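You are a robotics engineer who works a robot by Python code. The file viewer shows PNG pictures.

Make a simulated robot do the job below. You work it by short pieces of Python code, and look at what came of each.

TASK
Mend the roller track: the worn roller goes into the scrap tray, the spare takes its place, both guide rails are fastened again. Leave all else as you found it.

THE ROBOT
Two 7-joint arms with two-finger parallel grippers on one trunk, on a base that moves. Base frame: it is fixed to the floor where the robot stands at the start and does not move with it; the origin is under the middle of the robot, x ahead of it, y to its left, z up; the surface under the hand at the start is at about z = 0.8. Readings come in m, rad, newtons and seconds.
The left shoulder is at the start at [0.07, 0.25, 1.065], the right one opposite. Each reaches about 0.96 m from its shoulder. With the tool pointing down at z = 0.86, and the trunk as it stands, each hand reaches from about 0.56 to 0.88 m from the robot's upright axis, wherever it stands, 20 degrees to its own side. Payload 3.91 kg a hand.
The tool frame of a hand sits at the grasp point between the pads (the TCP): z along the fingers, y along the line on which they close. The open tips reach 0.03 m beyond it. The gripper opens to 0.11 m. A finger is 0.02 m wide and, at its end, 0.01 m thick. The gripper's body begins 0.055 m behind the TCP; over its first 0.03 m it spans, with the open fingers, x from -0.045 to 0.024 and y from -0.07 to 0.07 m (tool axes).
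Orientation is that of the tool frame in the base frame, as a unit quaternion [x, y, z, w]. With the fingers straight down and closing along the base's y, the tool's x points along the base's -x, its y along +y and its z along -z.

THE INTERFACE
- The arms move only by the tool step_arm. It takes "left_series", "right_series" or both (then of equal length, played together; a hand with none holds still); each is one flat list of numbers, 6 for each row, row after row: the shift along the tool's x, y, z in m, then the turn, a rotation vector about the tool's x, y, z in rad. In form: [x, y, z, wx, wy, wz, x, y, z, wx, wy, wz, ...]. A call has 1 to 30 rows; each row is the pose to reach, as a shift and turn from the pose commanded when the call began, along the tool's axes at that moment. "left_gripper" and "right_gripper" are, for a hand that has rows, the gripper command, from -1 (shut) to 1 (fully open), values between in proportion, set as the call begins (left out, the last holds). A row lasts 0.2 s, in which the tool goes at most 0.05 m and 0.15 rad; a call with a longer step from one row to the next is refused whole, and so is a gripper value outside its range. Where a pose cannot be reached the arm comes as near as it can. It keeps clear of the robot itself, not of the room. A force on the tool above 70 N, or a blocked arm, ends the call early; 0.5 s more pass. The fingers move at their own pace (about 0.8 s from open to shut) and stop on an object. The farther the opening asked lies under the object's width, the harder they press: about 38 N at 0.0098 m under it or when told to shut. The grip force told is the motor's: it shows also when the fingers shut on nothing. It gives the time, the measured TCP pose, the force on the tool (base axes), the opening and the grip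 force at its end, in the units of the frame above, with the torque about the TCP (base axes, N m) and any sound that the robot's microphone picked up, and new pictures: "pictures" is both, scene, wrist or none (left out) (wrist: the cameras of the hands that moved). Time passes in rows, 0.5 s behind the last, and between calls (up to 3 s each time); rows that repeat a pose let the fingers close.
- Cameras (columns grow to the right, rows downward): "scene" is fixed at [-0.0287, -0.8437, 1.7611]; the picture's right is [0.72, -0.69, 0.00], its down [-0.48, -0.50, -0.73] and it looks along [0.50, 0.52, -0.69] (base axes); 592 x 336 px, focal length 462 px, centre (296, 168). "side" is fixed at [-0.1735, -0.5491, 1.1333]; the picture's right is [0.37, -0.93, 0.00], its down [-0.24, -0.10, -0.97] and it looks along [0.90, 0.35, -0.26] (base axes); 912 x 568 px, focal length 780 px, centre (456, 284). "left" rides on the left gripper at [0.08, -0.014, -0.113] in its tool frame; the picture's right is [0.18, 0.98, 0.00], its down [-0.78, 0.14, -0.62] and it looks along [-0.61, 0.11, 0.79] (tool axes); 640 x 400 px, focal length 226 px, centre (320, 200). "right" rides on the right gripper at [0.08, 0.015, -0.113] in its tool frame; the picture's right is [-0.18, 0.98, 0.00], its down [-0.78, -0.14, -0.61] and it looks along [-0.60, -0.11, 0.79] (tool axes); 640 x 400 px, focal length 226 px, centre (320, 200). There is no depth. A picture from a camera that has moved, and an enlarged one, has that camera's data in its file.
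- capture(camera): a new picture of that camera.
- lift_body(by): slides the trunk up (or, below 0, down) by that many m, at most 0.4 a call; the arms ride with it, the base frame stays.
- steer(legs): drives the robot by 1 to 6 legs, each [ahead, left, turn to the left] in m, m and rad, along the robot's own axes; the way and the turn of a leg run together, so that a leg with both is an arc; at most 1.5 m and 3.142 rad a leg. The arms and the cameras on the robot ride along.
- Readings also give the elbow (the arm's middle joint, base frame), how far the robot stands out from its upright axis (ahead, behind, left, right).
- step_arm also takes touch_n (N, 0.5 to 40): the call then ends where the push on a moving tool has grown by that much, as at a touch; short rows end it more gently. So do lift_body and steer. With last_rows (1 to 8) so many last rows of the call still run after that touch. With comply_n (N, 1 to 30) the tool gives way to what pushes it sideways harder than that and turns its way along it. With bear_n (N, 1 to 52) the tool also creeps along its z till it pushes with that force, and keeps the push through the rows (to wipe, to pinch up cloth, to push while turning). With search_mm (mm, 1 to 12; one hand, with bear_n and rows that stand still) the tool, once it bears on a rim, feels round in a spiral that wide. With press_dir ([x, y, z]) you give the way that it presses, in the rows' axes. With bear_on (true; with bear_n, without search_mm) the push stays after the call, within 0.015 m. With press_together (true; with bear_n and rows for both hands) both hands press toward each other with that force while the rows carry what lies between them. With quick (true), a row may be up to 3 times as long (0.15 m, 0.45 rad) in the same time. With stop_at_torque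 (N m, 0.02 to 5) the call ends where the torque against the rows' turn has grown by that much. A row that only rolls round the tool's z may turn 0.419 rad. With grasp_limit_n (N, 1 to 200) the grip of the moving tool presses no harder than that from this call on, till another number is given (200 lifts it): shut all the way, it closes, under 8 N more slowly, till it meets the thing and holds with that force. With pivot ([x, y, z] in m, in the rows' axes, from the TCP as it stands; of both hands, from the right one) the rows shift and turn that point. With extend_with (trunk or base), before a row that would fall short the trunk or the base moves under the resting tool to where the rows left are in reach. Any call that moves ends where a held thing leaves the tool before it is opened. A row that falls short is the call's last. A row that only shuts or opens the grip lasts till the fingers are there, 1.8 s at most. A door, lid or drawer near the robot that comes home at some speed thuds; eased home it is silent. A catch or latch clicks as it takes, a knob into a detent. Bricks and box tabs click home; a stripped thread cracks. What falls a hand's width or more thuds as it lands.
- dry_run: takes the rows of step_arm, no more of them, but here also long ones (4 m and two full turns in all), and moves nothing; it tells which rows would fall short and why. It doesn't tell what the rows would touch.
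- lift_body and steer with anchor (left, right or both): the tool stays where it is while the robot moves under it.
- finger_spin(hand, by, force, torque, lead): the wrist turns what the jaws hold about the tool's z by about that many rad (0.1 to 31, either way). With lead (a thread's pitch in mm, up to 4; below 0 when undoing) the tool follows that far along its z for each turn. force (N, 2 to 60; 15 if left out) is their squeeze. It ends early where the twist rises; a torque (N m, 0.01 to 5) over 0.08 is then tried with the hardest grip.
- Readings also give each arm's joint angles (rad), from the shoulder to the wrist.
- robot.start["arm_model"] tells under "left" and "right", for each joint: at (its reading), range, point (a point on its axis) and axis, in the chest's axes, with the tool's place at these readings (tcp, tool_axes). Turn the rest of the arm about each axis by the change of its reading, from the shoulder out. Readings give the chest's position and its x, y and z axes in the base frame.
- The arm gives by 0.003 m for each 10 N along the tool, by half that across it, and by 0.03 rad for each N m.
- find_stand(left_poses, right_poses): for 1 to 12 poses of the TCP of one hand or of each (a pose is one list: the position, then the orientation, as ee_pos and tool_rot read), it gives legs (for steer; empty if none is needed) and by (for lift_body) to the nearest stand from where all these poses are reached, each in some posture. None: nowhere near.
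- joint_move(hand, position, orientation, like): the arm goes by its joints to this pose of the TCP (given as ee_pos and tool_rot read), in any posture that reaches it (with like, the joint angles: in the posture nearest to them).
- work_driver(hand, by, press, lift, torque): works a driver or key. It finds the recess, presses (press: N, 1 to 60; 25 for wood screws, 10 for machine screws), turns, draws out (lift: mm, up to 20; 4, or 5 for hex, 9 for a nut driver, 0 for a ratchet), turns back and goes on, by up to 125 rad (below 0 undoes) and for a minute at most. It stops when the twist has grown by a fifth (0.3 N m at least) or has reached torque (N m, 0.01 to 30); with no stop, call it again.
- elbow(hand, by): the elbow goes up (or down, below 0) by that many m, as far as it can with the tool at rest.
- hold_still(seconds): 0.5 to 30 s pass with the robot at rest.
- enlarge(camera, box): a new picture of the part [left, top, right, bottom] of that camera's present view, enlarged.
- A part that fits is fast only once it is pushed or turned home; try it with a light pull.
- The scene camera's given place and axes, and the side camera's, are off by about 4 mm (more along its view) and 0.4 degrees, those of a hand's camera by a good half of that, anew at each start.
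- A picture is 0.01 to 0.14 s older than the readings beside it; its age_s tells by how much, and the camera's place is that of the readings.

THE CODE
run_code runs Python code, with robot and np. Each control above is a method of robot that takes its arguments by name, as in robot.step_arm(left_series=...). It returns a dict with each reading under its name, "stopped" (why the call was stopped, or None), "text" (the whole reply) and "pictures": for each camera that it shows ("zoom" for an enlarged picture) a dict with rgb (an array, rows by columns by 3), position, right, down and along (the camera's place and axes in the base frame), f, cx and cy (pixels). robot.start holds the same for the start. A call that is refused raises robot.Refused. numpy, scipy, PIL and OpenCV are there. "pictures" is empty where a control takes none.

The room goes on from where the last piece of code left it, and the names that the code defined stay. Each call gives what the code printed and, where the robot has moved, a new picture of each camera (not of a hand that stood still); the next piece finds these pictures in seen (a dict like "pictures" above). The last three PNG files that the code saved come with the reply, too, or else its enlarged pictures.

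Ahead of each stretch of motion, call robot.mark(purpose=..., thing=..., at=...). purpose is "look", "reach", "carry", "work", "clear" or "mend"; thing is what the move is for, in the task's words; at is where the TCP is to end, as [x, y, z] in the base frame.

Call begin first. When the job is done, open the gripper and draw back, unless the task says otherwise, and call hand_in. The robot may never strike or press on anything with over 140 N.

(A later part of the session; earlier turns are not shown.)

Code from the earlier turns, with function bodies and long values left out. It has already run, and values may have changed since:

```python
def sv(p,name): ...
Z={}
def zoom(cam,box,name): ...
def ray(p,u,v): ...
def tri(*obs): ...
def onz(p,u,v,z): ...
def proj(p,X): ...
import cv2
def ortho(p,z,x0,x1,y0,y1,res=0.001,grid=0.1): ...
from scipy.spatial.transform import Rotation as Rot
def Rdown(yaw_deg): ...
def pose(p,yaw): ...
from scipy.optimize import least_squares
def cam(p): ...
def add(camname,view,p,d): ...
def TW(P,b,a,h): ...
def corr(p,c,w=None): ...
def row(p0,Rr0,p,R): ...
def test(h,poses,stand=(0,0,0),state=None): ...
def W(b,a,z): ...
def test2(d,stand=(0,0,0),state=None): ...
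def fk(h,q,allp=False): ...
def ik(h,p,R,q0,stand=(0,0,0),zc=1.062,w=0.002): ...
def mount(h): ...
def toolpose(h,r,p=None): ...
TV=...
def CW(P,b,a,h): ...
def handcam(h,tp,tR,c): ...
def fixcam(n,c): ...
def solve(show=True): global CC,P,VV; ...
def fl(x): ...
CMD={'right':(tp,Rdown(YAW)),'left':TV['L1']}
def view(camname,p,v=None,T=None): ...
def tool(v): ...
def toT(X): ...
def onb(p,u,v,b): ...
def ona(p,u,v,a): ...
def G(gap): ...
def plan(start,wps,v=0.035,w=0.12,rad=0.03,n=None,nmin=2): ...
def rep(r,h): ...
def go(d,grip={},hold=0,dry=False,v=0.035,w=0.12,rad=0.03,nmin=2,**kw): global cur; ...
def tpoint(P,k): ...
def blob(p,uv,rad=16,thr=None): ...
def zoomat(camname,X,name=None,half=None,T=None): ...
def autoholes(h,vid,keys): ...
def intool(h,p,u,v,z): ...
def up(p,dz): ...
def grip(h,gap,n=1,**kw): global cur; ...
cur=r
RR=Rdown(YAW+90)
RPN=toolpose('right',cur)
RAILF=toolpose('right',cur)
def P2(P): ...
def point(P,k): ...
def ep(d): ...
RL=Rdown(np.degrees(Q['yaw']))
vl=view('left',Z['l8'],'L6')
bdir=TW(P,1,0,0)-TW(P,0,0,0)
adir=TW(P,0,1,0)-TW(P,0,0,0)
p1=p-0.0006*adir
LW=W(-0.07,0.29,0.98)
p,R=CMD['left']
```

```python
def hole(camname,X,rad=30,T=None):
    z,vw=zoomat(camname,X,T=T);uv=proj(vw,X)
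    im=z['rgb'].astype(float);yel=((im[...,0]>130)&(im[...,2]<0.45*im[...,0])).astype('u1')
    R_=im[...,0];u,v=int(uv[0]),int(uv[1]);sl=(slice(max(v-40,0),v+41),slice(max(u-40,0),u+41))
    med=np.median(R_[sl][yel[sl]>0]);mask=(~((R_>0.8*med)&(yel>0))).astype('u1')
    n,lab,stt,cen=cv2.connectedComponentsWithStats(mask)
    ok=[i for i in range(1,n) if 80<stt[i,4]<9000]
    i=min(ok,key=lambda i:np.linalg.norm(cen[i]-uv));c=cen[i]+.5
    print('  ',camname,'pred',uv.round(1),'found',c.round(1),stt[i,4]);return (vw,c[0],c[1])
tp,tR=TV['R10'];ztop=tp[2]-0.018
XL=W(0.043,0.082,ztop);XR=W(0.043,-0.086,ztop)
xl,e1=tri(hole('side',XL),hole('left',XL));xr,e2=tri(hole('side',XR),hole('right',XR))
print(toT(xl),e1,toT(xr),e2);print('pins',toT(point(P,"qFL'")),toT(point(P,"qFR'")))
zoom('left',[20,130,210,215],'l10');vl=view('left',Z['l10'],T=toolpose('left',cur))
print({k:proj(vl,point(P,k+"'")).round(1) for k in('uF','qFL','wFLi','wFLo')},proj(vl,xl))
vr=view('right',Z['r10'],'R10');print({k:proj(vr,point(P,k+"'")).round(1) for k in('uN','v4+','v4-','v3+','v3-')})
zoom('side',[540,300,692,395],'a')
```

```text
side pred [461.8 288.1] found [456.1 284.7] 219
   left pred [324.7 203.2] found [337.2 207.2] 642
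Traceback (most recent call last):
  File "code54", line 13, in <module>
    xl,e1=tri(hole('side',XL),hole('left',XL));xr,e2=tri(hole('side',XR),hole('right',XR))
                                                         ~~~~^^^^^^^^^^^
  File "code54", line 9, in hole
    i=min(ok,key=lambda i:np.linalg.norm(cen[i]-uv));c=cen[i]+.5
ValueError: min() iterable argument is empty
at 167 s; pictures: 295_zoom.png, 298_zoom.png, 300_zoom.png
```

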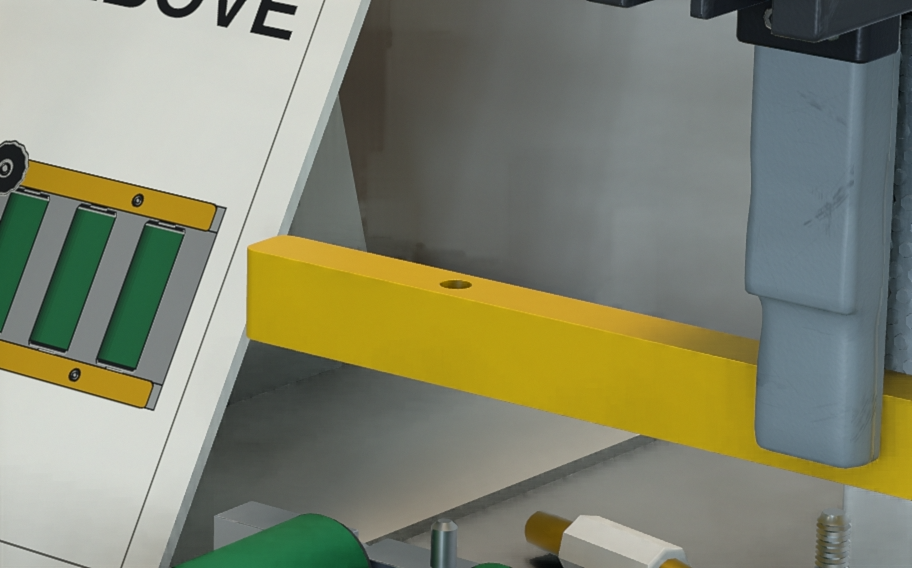

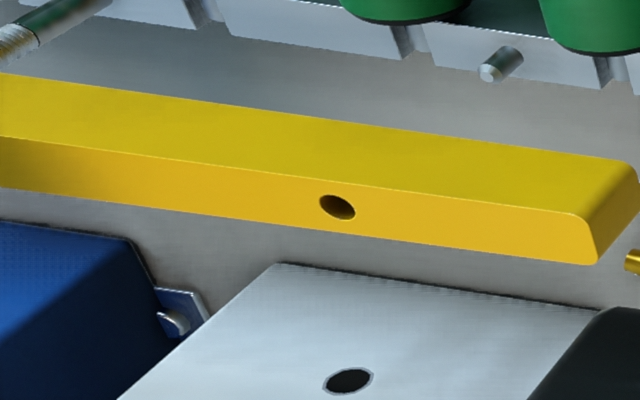

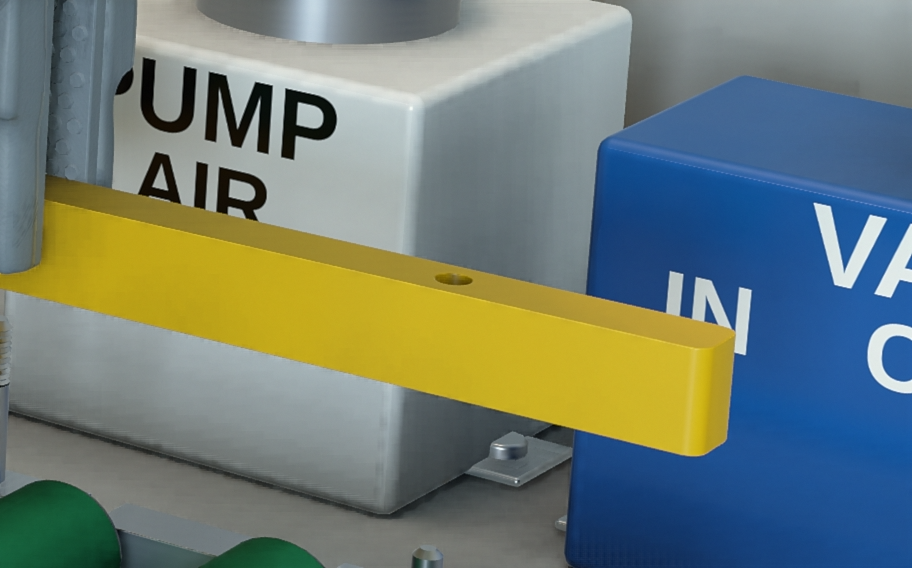

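```python
def refine(h,T,obs,sig=1.0):
    def f(w):
        TT=(T[0]+w[:3],Rot.from_rotvec(w[3:])*T[1]);r=[]
        for z,k,uv in obs: r+=list((proj(view(h,z,T=TT),point(P,k) if isinstance(k,str) else k)-uv)/sig)
        return np.r_[r,w/([.0007]*3+[.0018]*3)]
    s=least_squares(f,np.zeros(6),x_scale=.001);print('refine',h,s.x,s.fun[:-6].round(1))
    return T[0]+s.x[:3],Rot.from_rotvec(s.x[3:])*T[1]
zsl,vsl=zoomat('side',XL);zll,_=zoomat('left',XL);zsr,vsr=zoomat('side',XR)
TL=refine('left',toolpose('left',cur),[(zll,"qFL'",(485,75))])
TRr=refine('right',TV['R10'],[(Z['r10'],"uN'",(478,286)),(Z['r10'],"v4+'",(486,79)),(Z['r10'],"v4-'",(490,53)),(Z['r10'],"v3+'",(469,210)),(Z['r10'],"v3-'",(472,191))])
xl,e1=tri((vsl,456,284.7),(view('left',zll,T=TL),337.2,207.2));xr,e2=tri((vsr,453.5,279),(view('right',Z['r10'],T=TRr),172.5,46))
print(toT(xl),e1,toT(xr),e2);print('pins',toT(point(P,"qFL'")),toT(point(P,"qFR'")),'tool',toT(TRr[0]))
print(proj(vsl,point(P,"qFL'")),proj(vsl,point(P,"uF'")),proj(vsr,point(P,"qFR'")))
print('from side only',onb(vsl,456,284.7,0.043),onb(vsr,453.5,279,0.043), onb(vsl,444,522,0.043),onb(vsl,832,515,0.043),onb(vsr,428,548,0.043))
Tg=refine('right',RAILF,[(Z['rf_all'],"uN'",(529,335)),(Z['rf_all'],"v4+'",(544,82)),(Z['rf_all'],"v4-'",(551,48)),(Z['rf_all'],"v3+'",(514,239)),(Z['rf_all'],"v3-'",(518,217))])
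print('grasp',toT(Tg[0]),(Tg[1]*TRr[1].inv()).as_rotvec())
print('hole in tool',TRr[1].inv().apply(xl-TRr[0]),TRr[1].inv().apply(xr-TRr[0]))
zoom('left',[470,200,570,290],'a')
```

```text
refine left [ 0.      0.0001 -0.0001  0.0002 -0.      0.0001] [ 0.1 -0. ]
refine right [ 0.0005  0.      0.0008  0.0001 -0.0001  0.0007] [ 1.2  1.6 -0.4 -0.1 -1.  -1.1  0.3  0.4 -0.2 -0.2]
[0.0438 0.084  0.8894] [0.0002 0.0002] [ 0.0437 -0.0844  0.8903] [0.0001 0.0001]
pins [0.0427 0.0844 0.843 ] [ 0.043  -0.0836  0.843 ] tool [ 0.0438 -0.002   0.9083]
[444.2937 521.7891] [833.7006 511.5917] [427.305  549.2059]
from side only [0.043  0.0833 0.8899] [ 0.043  -0.0846  0.8905] [0.043  0.0847 0.8429] [0.043  0.0008 0.8636] [ 0.043  -0.0837  0.8433]
refine right [ 0.0009  0.0001  0.0008  0.0002 -0.0002  0.0007] [ 1.3  1.6 -0.3 -0.5 -0.8 -0.3 -0.5  0.3 -0.1 -0.4]
grasp [ 0.0436 -0.0008  0.8712] [0.0043 0.005  0.0013]
hole in tool [-0.086  0.     0.019] [0.0824 0.0002 0.0179]
at 167 s; pictures: a.png
```

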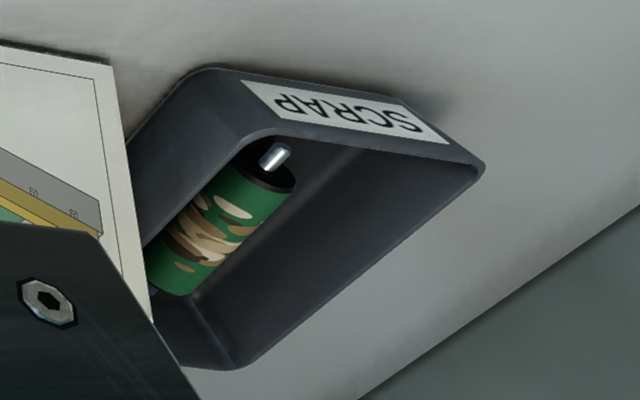

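```python
CMD['right']=TRr
p1=TRr[0]-0.0008*bdir+0.0007*adir;R1=Rot.from_rotvec(0.004*bdir+[0,0,0.0015])*TRr[1]
go({'right':[(up(p1,-0.003),R1),(up(p1,-0.0395),R1)]},v=0.005,rad=0.002,touch_n=8)
zoom('right',[200,0,520,200],'b');zoom('side',[480,290,730,446],'a')
```

```text
right t 168.8 pos [ 0.6015 -0.3911  0.8878] T [ 0.0409 -0.0008  0.8878] yaw-Y 90.06 tilt -0.03 0.16 F [0.6, -2.0, 1.7] M [-0.07, -0.03, -0.03] gap 0.0125 grip 37.9 stop stopped in row 7 (right hand): the force on the tool changed by as much as was asked; the commanded pose now lies on the row's line, as far along as the tool got
   | right joints allow a turn about the tool's z of: [3.665, -2.443]
   | stopped in row 7 (right hand): the force on the tool changed by as much as was asked; the commanded pose now lies on the row's line, as far along as the tool got
   err mm [-0.6338  1.0954 20.418 ]
at 169 s; pictures: scene, right, side, b.png, a.png
```

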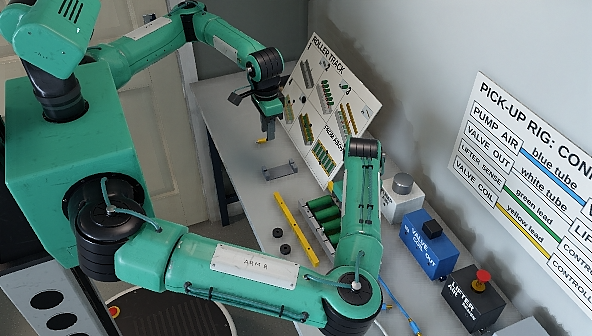

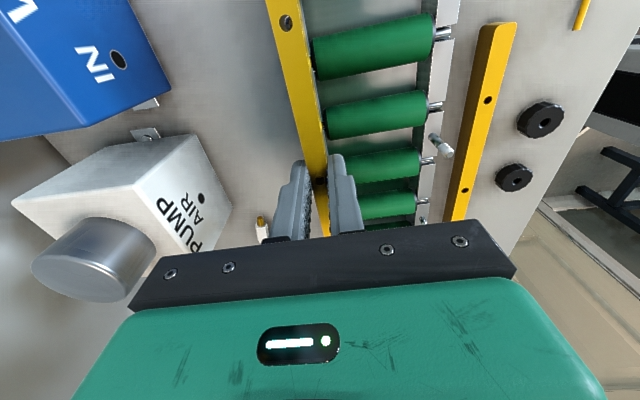

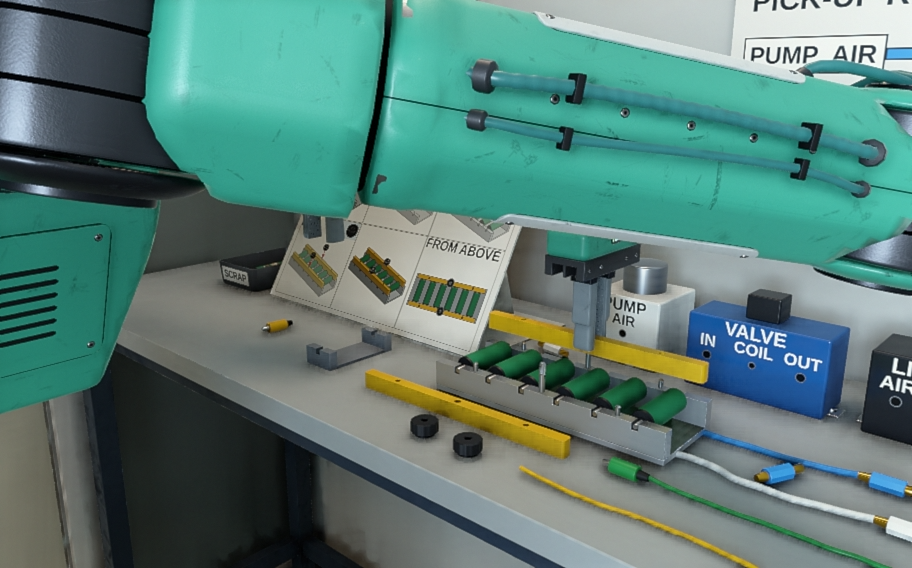

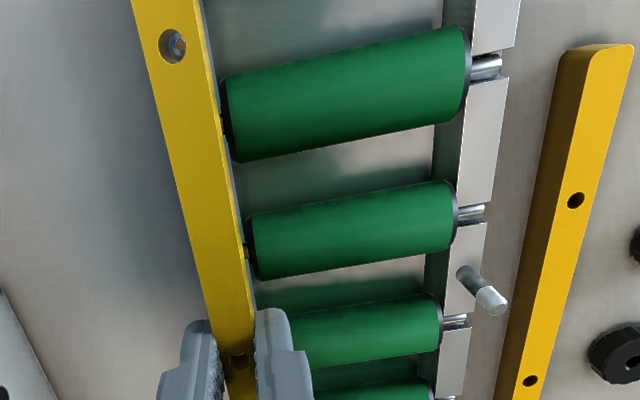

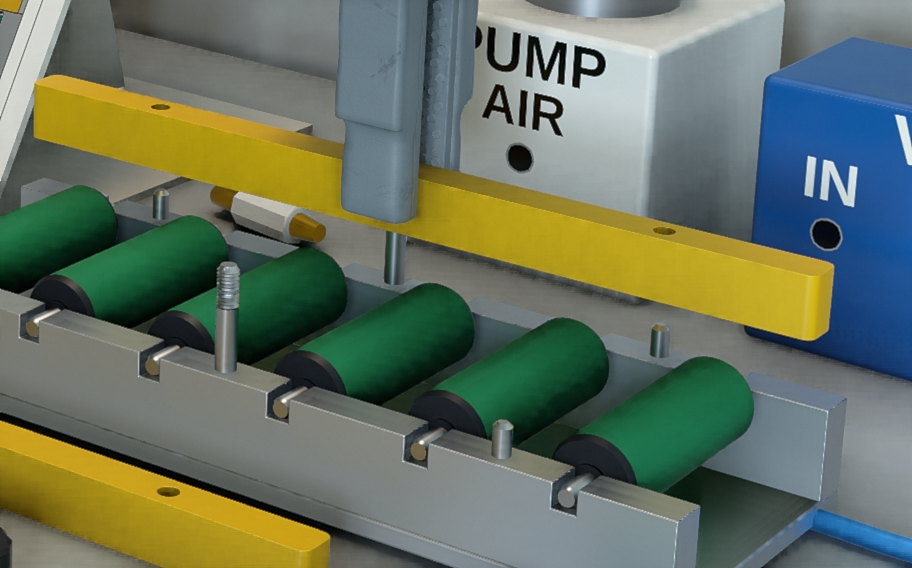

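```python
p,R=CMD['right']
p1=p+0.0004*bdir-0.0005*adir
go({'right':[(up(p1,-0.001),R),(up(p1,-0.0205),R)]},v=0.004,rad=0.001,touch_n=14)
zoom('right',[200,0,520,200],'b');zoom('side',[480,290,730,446],'a')
```

```text
right t 170.1 pos [ 0.6016 -0.3912  0.8878] T [ 0.041  -0.0009  0.8878] yaw-Y 90.06 tilt -0.03 0.16 F [0.7, -1.0, 0.2] M [-0.05, -0.01, -0.02] gap 0.0125 grip 37.7 stop stopped in row 4 (right hand): the force on the tool changed by as much as was asked; the commanded pose now lies on the row's line, as far along as the tool got
   | right joints allow a turn about the tool's z of: [3.665, -2.443]
   | stopped in row 4 (right hand): the force on the tool changed by as much as was asked; the commanded pose now lies on the row's line, as far along as the tool got
   err mm [-0.0555  0.4457 20.4609]
at 170 s; pictures: scene, side, b.png, a.png
```

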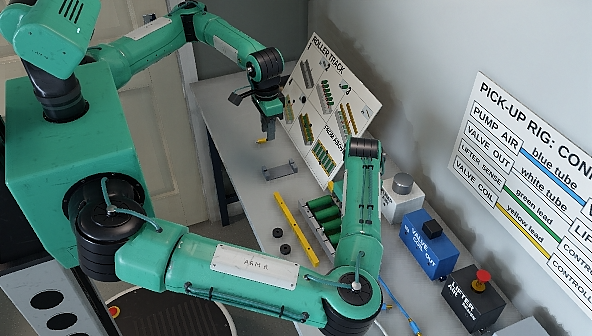

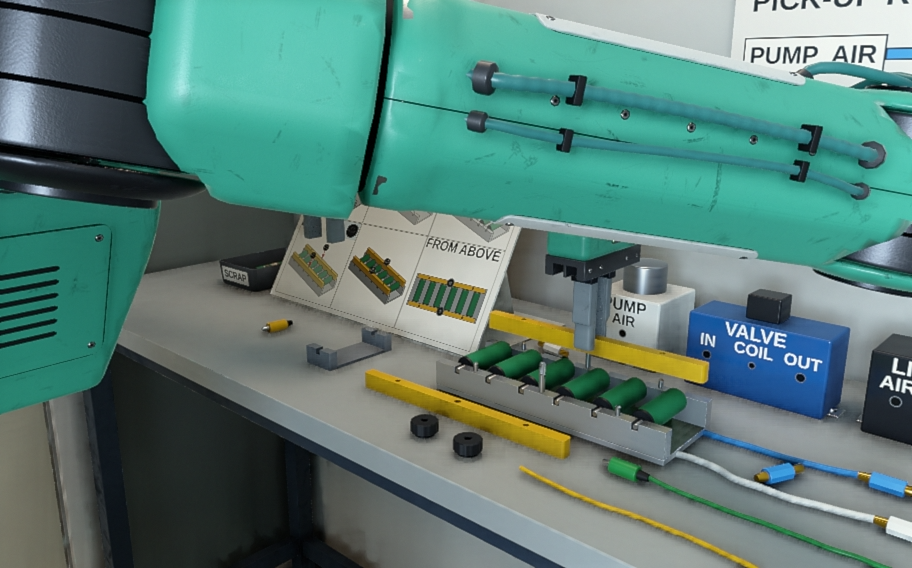

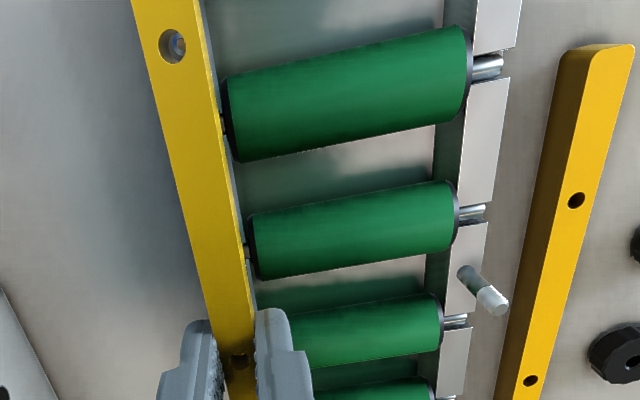

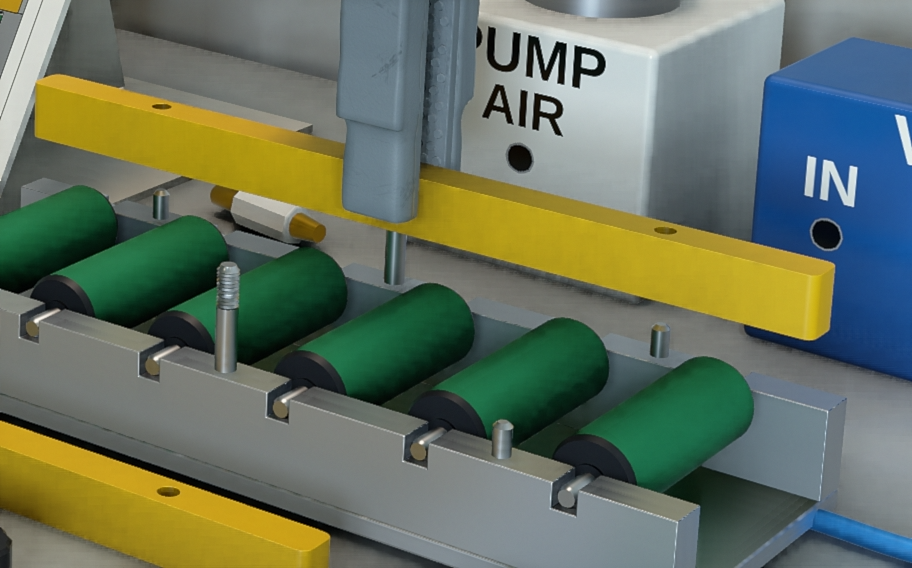

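```python
Tn=refine('right',toolpose('right',cur),[(Z['b'],"uN'",(500,309)),(Z['b'],"v4+'",(510,77)),(Z['b'],"v4-'",(515,46)),(Z['b'],"v3+'",(488,222)),(Z['b'],"v3-'",(491,201))])
XL=W(0.043,0.084,0.8705);XR=W(0.043,-0.084,0.8705)
o=hole('left',XL,T=TL)
vs=view('side',Z['a'])
xl,e1=tri((vs,161.5,106),o);xr,e2=tri((vs,665,230.5),(view('right',Z['b'],T=Tn),172.5,46))
print(toT(xl),e1,toT(xr),e2);print('pins',toT(point(P,"qFL'")),toT(point(P,"qFR'")),'tool',toT(Tn[0]),(Tn[1]*Tg[1].inv()).as_rotvec())
hb=np.array([-0.0018,0.0001,0.0365])
print('hole bottom now',toT(Tn[0]+Tn[1].apply(hb)),'at grasp',toT(Tg[0]+Tg[1].apply(hb)))
zoom('right',[267,147,373,213],'c');zoomat('side',W(0.043,0,0.85),'d');zoomat('left',W(0.043,0.03,0.85),'e')
```

```text
refine right [ 0.0005 -0.     -0.0004  0.0001 -0.0007  0.0004] [ 0.5 -0.2 -0.1 -0.1 -0.5  0.5 -0.2  0.   0.  -0.3]
   left pred [322.8 201.7] found [328.5 203. ] 586
[0.043  0.0852 0.8704] [0.0002 0.0002] [ 0.0427 -0.0829  0.8703] [0. 0.]
pins [0.0427 0.0844 0.843 ] [ 0.043  -0.0836  0.843 ] tool [ 0.0427 -0.0005  0.8887] [-0.0009 -0.0024 -0.0003]
hole bottom now [0.0426 0.0015 0.8522] at grasp [0.0434 0.0011 0.8347]
at 170 s; pictures: c.png, d.png, e.png
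```

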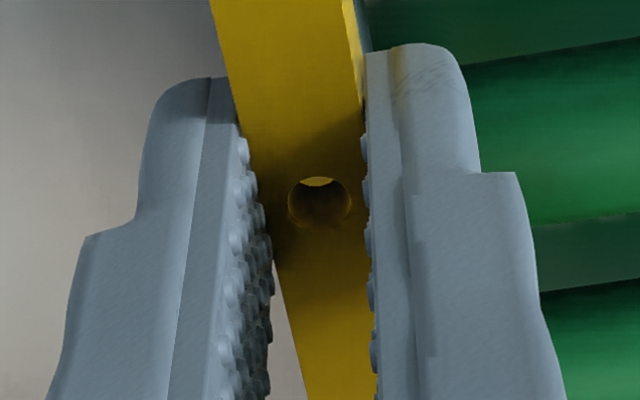

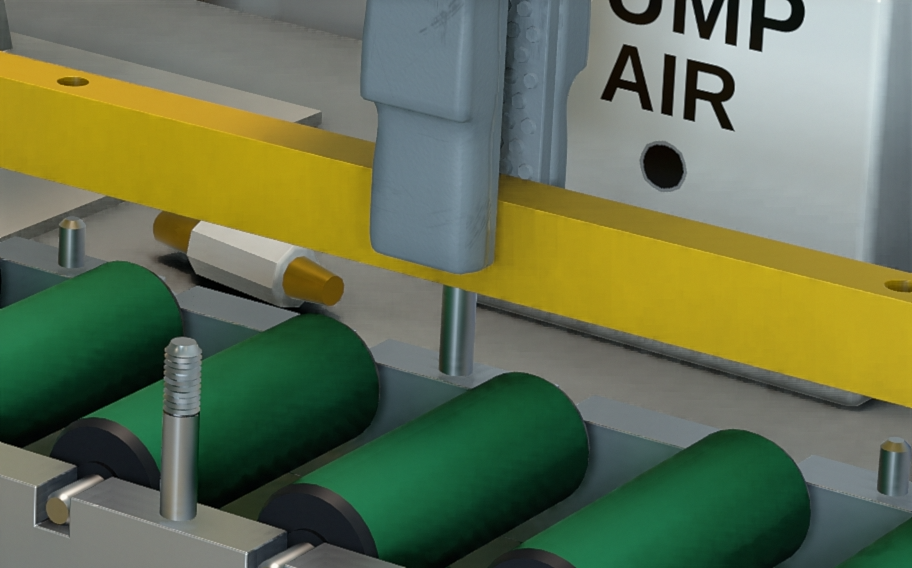

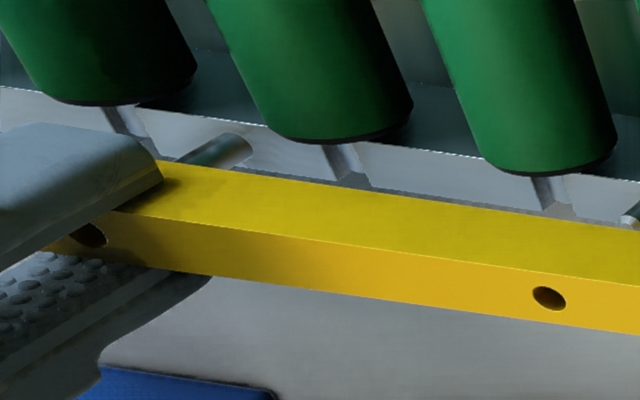

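```python
def rows(h,poses,**kw):
    global cur
    r=robot.step_arm(**{h+'_series':fl(sum([row(*CMD[h],p,R) for p,R in poses],[]))},**kw);cur=r
    CMD[h]=poses[-1] if not r['stopped'] else toolpose(h,r);rep(r,h);return r
p,R=CMD['right']
p1=p+0.0004*bdir-0.0010*adir
rows('right',[(up(p1,z),R) for z in(0.0004,-0.0006,-0.003,-0.006,-0.009,-0.012,-0.015,-0.018,-0.0205)],touch_n=12)
zoom('right',[200,0,520,200],'b');zoom('side',[480,290,730,446],'a')
```

```text
right t 171.7 pos [ 0.6019 -0.3925  0.8867] T [ 0.0417 -0.002   0.8867] yaw-Y 90.00 tilt -0.47 0.33 F [2.3, -0.6, -0.7] M [-0.01, -0.03, -0.02] gap 0.0125 grip 37.9 stop stopped in row 5 (right hand): the force on the tool changed by as much as was asked; the commanded pose now lies on the row's line, as far along as the tool got
   | right joints allow a turn about the tool's z of: [3.665, -2.443]
   | stopped in row 5 (right hand): the force on the tool changed by as much as was asked; the commanded pose now lies on the row's line, as far along as the tool got
at 172 s; pictures: scene, side, b.png, a.png
```

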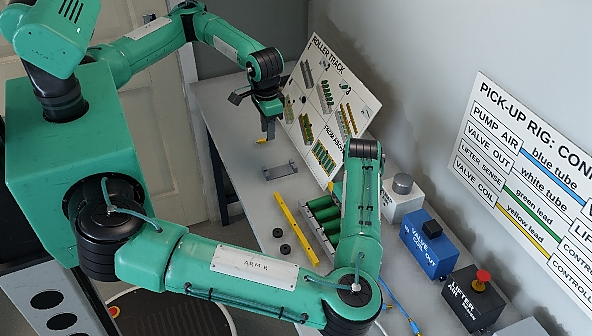

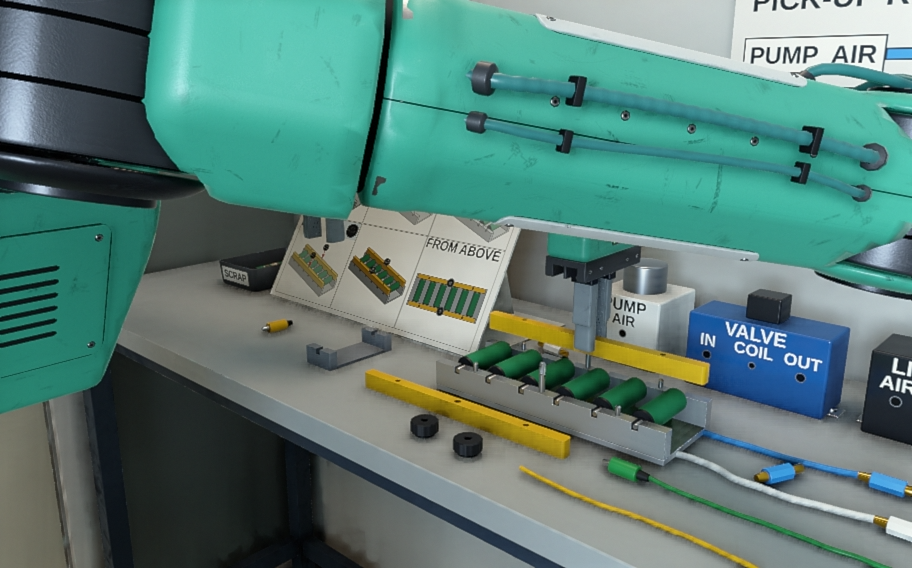

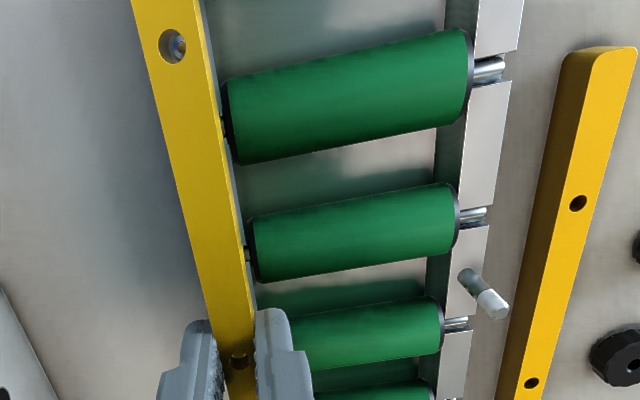

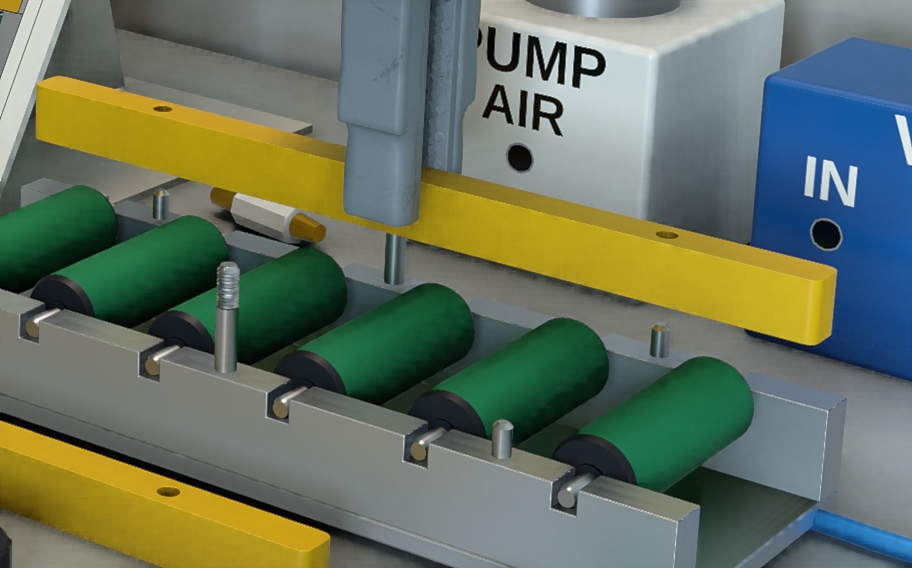

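```python
p,R=CMD['right']
p1=p+0.0008*bdir
rows('right',[(up(p1,z),R) for z in(0.0003,-0.0006,-0.003,-0.006,-0.009,-0.012,-0.015,-0.0175,-0.0195)],touch_n=12)
zoom('right',[200,0,520,200],'b');zoom('side',[480,290,730,446],'a')
```

```text
right t 173.8 pos [ 0.6022 -0.3929  0.8691] T [ 0.0421 -0.0023  0.8691] yaw-Y 90.06 tilt -0.28 0.20 F [-0.5, -0.8, 4.5] M [-0.03, 0.07, 0.05] gap 0.0125 grip 38.0 stop None
   | right joints allow a turn about the tool's z of: [3.665, -2.443]
at 174 s; pictures: scene, right, side, b.png, a.png
```

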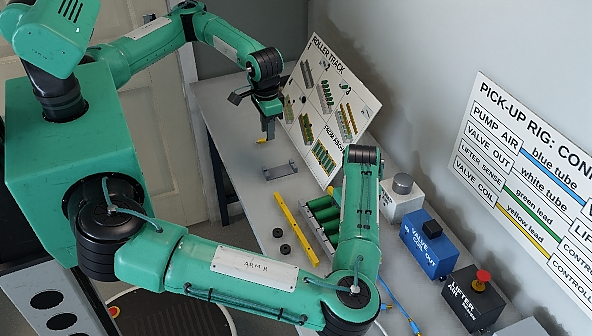

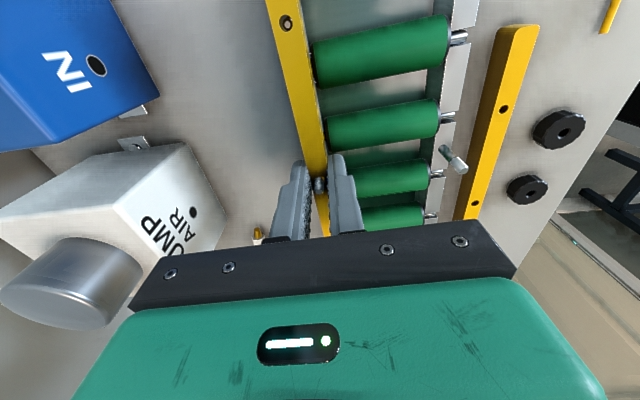

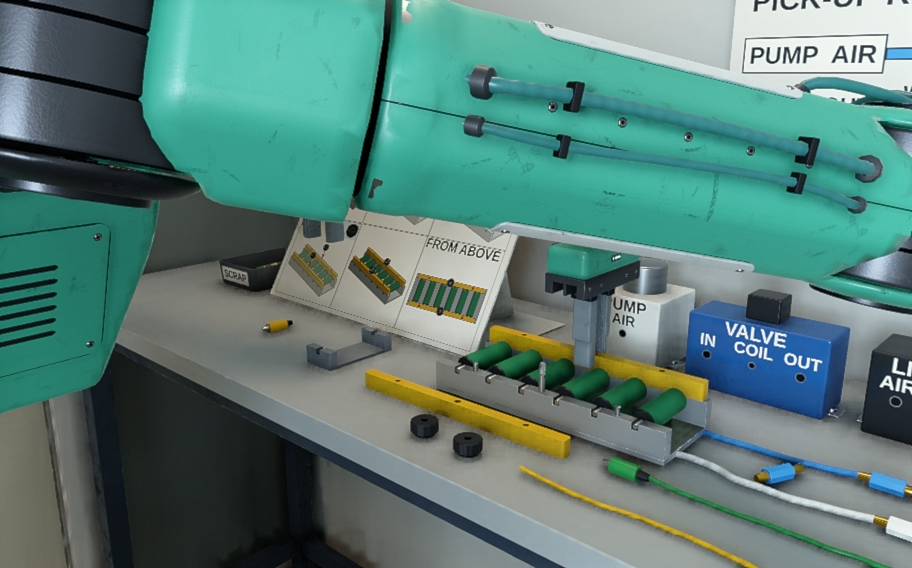

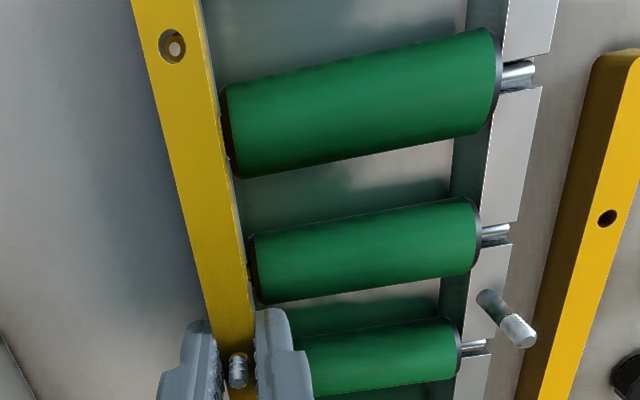

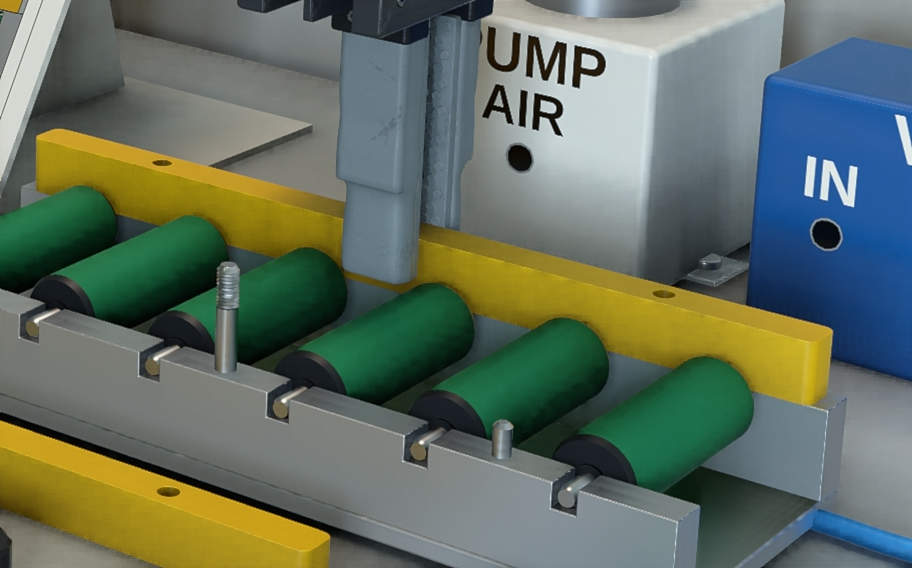

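```python
robot.mark(purpose='clear',thing='far guide rail',at=fl(up(CMD['right'][0],0.045)))
grip('right',0.024)
robot.mark(purpose='reach',thing='near guide rail',at=fl(RPN[0]))
p,R=CMD['right']
go({'right':[(up(p,0.05),RR),(up(RPN[0],0.08),RR),(up(RPN[0],0.002),RR)]},rad=[0.025,0.03],v=0.028)
TV['R11']=toolpose('right',cur)
zoom('right',[100,0,420,200],'r11');zoom('side',[330,300,640,494],'s8')
```

```text
right t 175.6 pos [ 0.602  -0.3936  0.8695] T [ 0.0422 -0.003   0.8695] yaw-Y 89.90 tilt -0.21 0.29 F [0.2, -0.2, -0.2] M [-0.01, 0.01, -0.02] gap 0.0245 grip 0.0 stop None
   | right joints allow a turn about the tool's z of: [3.665, -2.443]
right t 178.2 pos [ 0.5021 -0.2818  0.8406] T [-0.089   0.0695  0.8406] yaw-Y 90.06 tilt 0.61 0.27 F [0.4, -0.8, 0.3] M [-0.01, -0.02, -0.04] gap 0.0245 grip 0.0 stop None
   | right joints allow a turn about the tool's z of: [3.316, -2.793]
   err mm [-0.7571 -0.3741  1.5247]
at 178 s; pictures: scene, right, side, r11.png, s8.png
```

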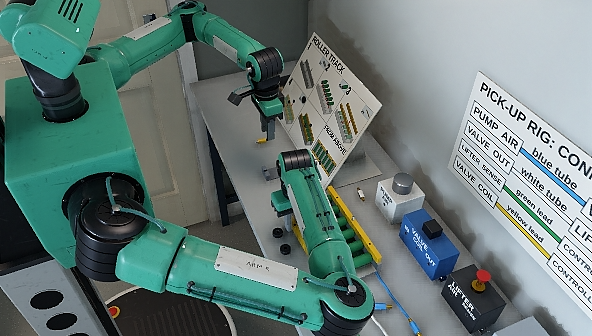

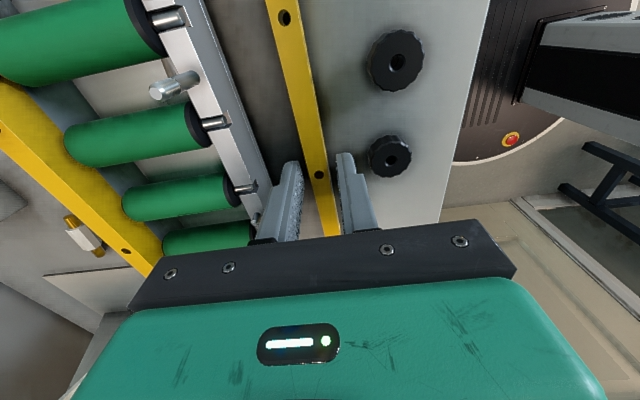

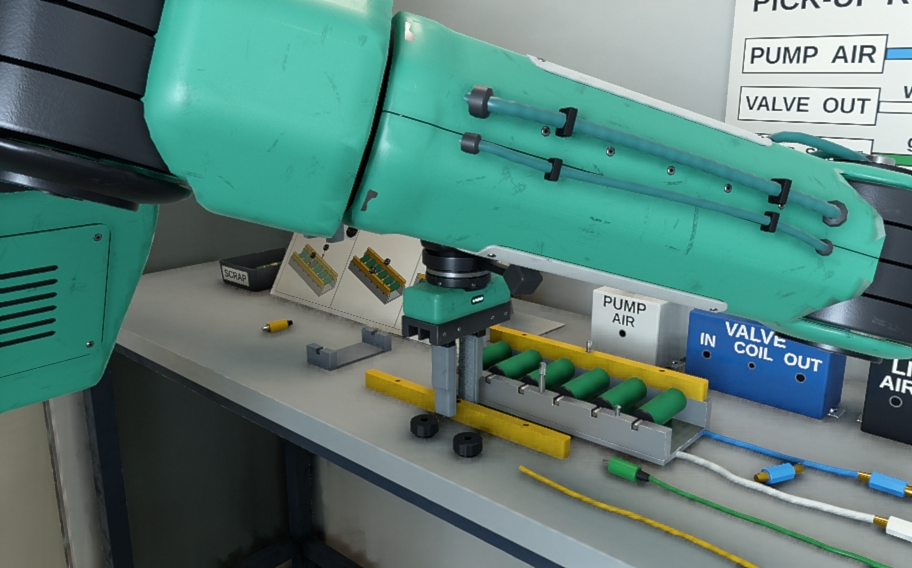

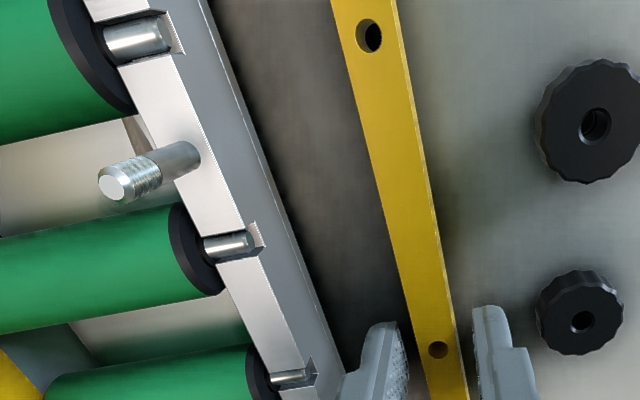

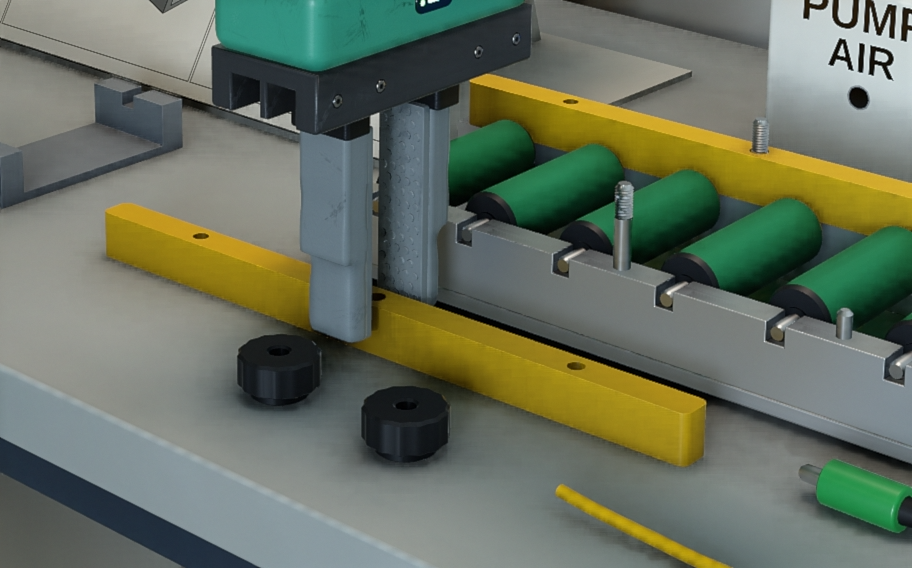

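```python
T=refine('right',TV['R11'],[(Z['r11'],"uN'",(111.5,188))],sig=1.5)
vw=view('right',Z['r11'],T=T);hm=onz(vw,438,349.5,0.8185);hr=onz(vw,369,35.5,0.8185);print(toT(hm),toT(hr),toT(T[0]),(T[1]*RR.inv()).as_rotvec())
CMD['right']=T
go({'right':[(np.array([hm[0],hm[1],0.8362]),RR)]},nmin=2)
grip('right',0.0)
RG=toolpose('right',cur);CMD['right']=RG
zoom('right',[100,0,420,200],'r12')
Q=P2(P);RR=Rdown(np.degrees(Q['yaw'])+90)
SN=TW(Q,-P['B'],0,0);SN[2]=0.870
robot.mark(purpose='carry',thing='near guide rail',at=fl(SN))
go({'right':[(up(RG[0],0.088),RR),(up(SN,0.056),RR),(up(SN,0.037),RR)]},rad=[0.03,0.018],v=0.025)
TV['R13']=toolpose('right',cur)
zoom('right',[100,0,420,200],'r13');zoom('side',[440,295,680,445],'s9');zoom('left',[0,50,200,175],'l11')
```

```text
refine right [ 0.0003  0.0009  0.0001 -0.0002  0.      0.0003] [0.1 0.4]
[-0.0881  0.0702  0.8185] [-0.0876 -0.0137  0.8185] [-0.088   0.0709  0.8403] [0.0036 0.0107 0.0003]
right t 178.9 pos [ 0.5028 -0.2824  0.8346] T [-0.0882  0.0692  0.8346] yaw-Y 90.06 tilt -0.09 0.07 F [0.2, 0.5, 0.0] M [-0.03, 0.01, -0.05] gap 0.0245 grip 0.0 stop None
   | right joints allow a turn about the tool's z of: [3.316, -2.793]
   err mm [ 0.7849 -0.6937 -1.651 ]
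right t 179.5 pos [ 0.5023 -0.2826  0.8347] T [-0.0886  0.0688  0.8347] yaw-Y 90.16 tilt -0.09 0.07 F [-0.2, -1.5, -0.4] M [0.02, 0.01, -0.04] gap 0.0124 grip 38.0 stop None
   | right joints allow a turn about the tool's z of: [3.316, -2.793]
right t 181.7 pos [ 0.5212 -0.3634  0.9087] T [-0.0441 -0.0012  0.9087] yaw-Y 90.16 tilt 0.08 -0.48 F [-0.1, 0.9, -1.3] M [0.02, 0.01, 0.01] gap 0.0124 grip 37.9 stop None
   | right joints allow a turn about the tool's z of: [3.491, -2.618]
   err mm [-1.5231 -0.5904  1.8293]
at 182 s; pictures: scene, right, side, r13.png, s9.png, l11.png
```

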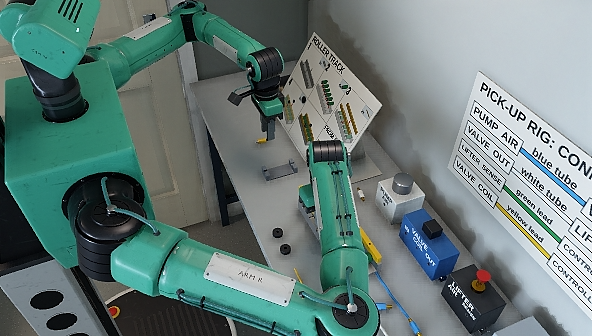

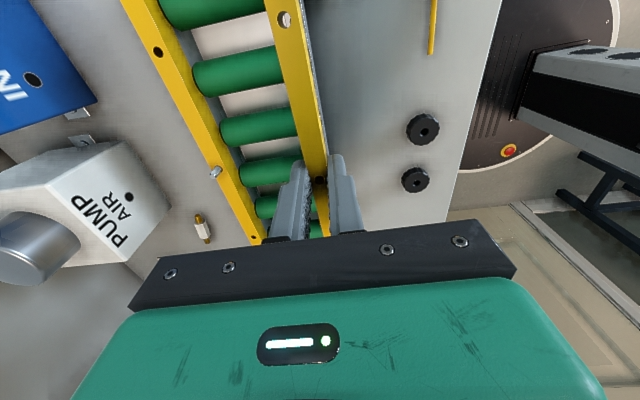

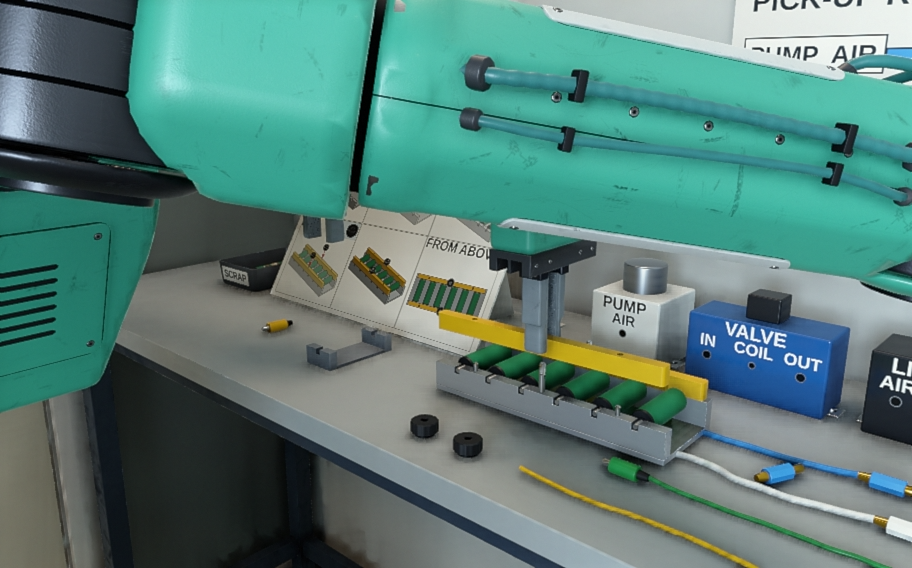

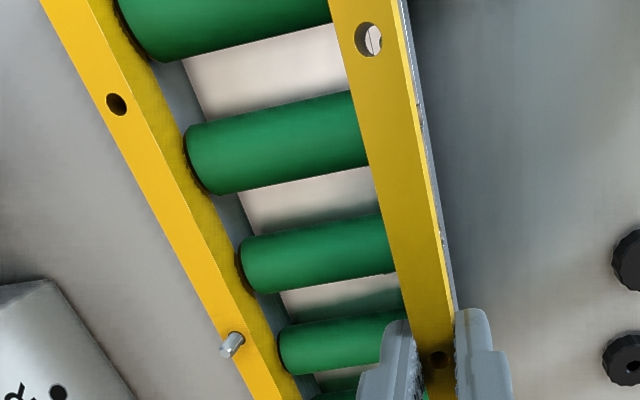

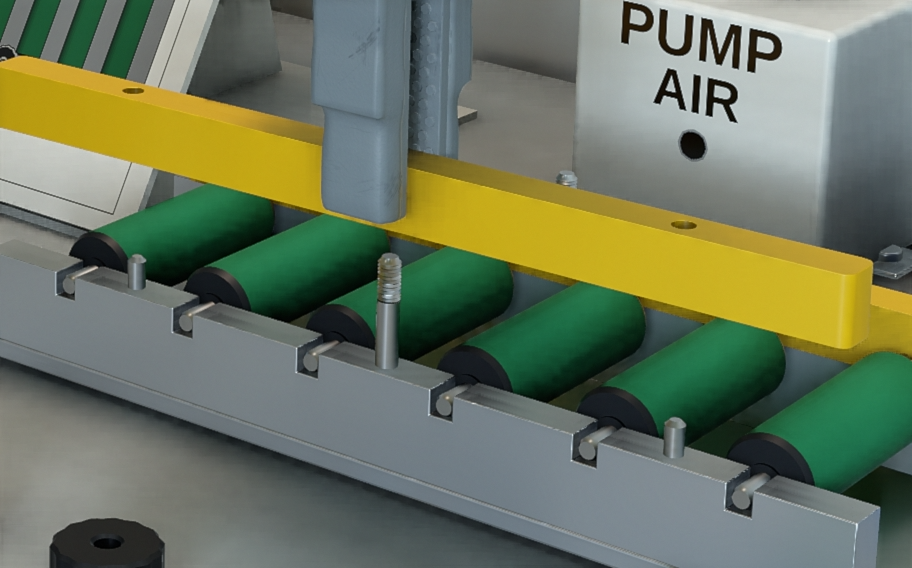

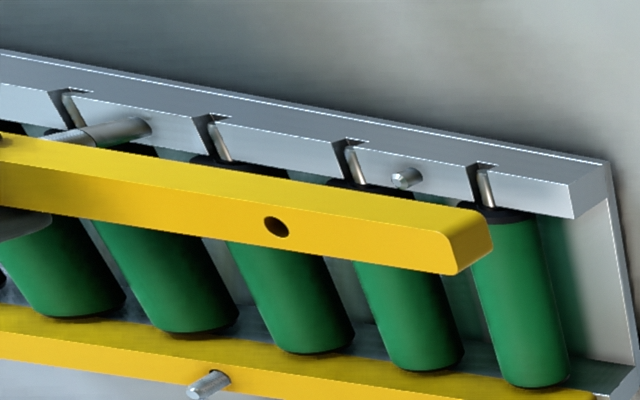

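```python
TL=refine('left',toolpose('left',cur),[(Z['l11'],"qNL'",(397,181)),(Z['l11'],"wNLo'",(569,184)),(Z['l11'],"wNLi'",(574,219)),(Z['l11'],"uF'",(193,391))])
Tn=refine('right',TV['R13'],[(Z['r13'],"hFR'",(116.5,104)),(Z['r13'],"uF'",(225,352))])
vs=view('side',Z['s9'])
xl,e1=tri((vs,133,90.7),(view('left',Z['l11'],T=TL),276.5,227));xr,e2=tri((vs,684,225),(view('right',Z['r13'],T=Tn),368.5,39.5))
print(toT(xl),e1,toT(xr),e2);print('pins',toT(point(P,"qNL'")),toT(point(P,"qNR'")),'tool',toT(Tn[0]),(Tn[1]*RR.inv()).as_rotvec())
print('side only',onb(vs,133,90.7,-0.043),onb(vs,684,225,-0.043),'pins',onb(vs,136.5,256.5,-.043),onb(vs,389.5,256,-.043),onb(vs,675.5,420,-.043))
print('hole in tool',Tn[1].inv().apply(xl-Tn[0]),Tn[1].inv().apply(xr-Tn[0]))
```

```text
refine left [-0.0003  0.0001  0.0004 -0.0016  0.0001  0.0006] [ 0.8 -0.2 -0.9  0.3  0.6 -1.4 -0.5  1.4]
refine right [ 0.0004  0.0012  0.0006  0.     -0.0004  0.001 ] [-0.4  0.2  0.7  0.8]
[-0.0446  0.0847  0.8918] [0.0003 0.0003] [-0.0436 -0.0834  0.8932] [0. 0.]
pins [-0.0431  0.0842  0.843 ] [-0.0428 -0.0837  0.843 ] tool [-0.0442  0.0004  0.9094] [-0.0077 -0.0004  0.0019]
side only [-0.043   0.0863  0.8908] [-0.043 -0.083  0.893] pins [-0.043   0.0846  0.843 ] [-0.043   0.0004  0.8642] [-0.043  -0.0839  0.8433]
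hole in tool [-0.0844  0.0001  0.017 ] [ 0.0837 -0.0003  0.0168]
at 182 s; pictures: none, as the robot has not moved
```

```python
CMD['right']=Tn
p1=Tn[0]+0.0013*bdir-0.0007*adir;R1=Rot.from_rotvec(0.0078*bdir+0.002*adir+[0,0,-0.0025])*Tn[1]
rows('right',[(up(p1,-z),R1) for z in(0.002,0.006,0.010,0.014,0.018,0.022,0.026,0.030,0.034,0.038,0.041,0.0425)],touch_n=12)
zoom('right',[100,0,420,200],'b');zoom('side',[440,295,680,445],'a');zoom('left',[0,50,200,175],'c')
```

```text
right t 184.3 pos [ 0.5219 -0.3624  0.8695] T [-0.0437 -0.      0.8695] yaw-Y 90.16 tilt -0.25 0.04 F [-0.9, -0.4, 9.2] M [-0.25, 0.09, 0.0] gap 0.0124 grip 38.2 stop None
   | right joints allow a turn about the tool's z of: [3.491, -2.618]
at 184 s; pictures: scene, right, side, b.png, a.png, c.png
```

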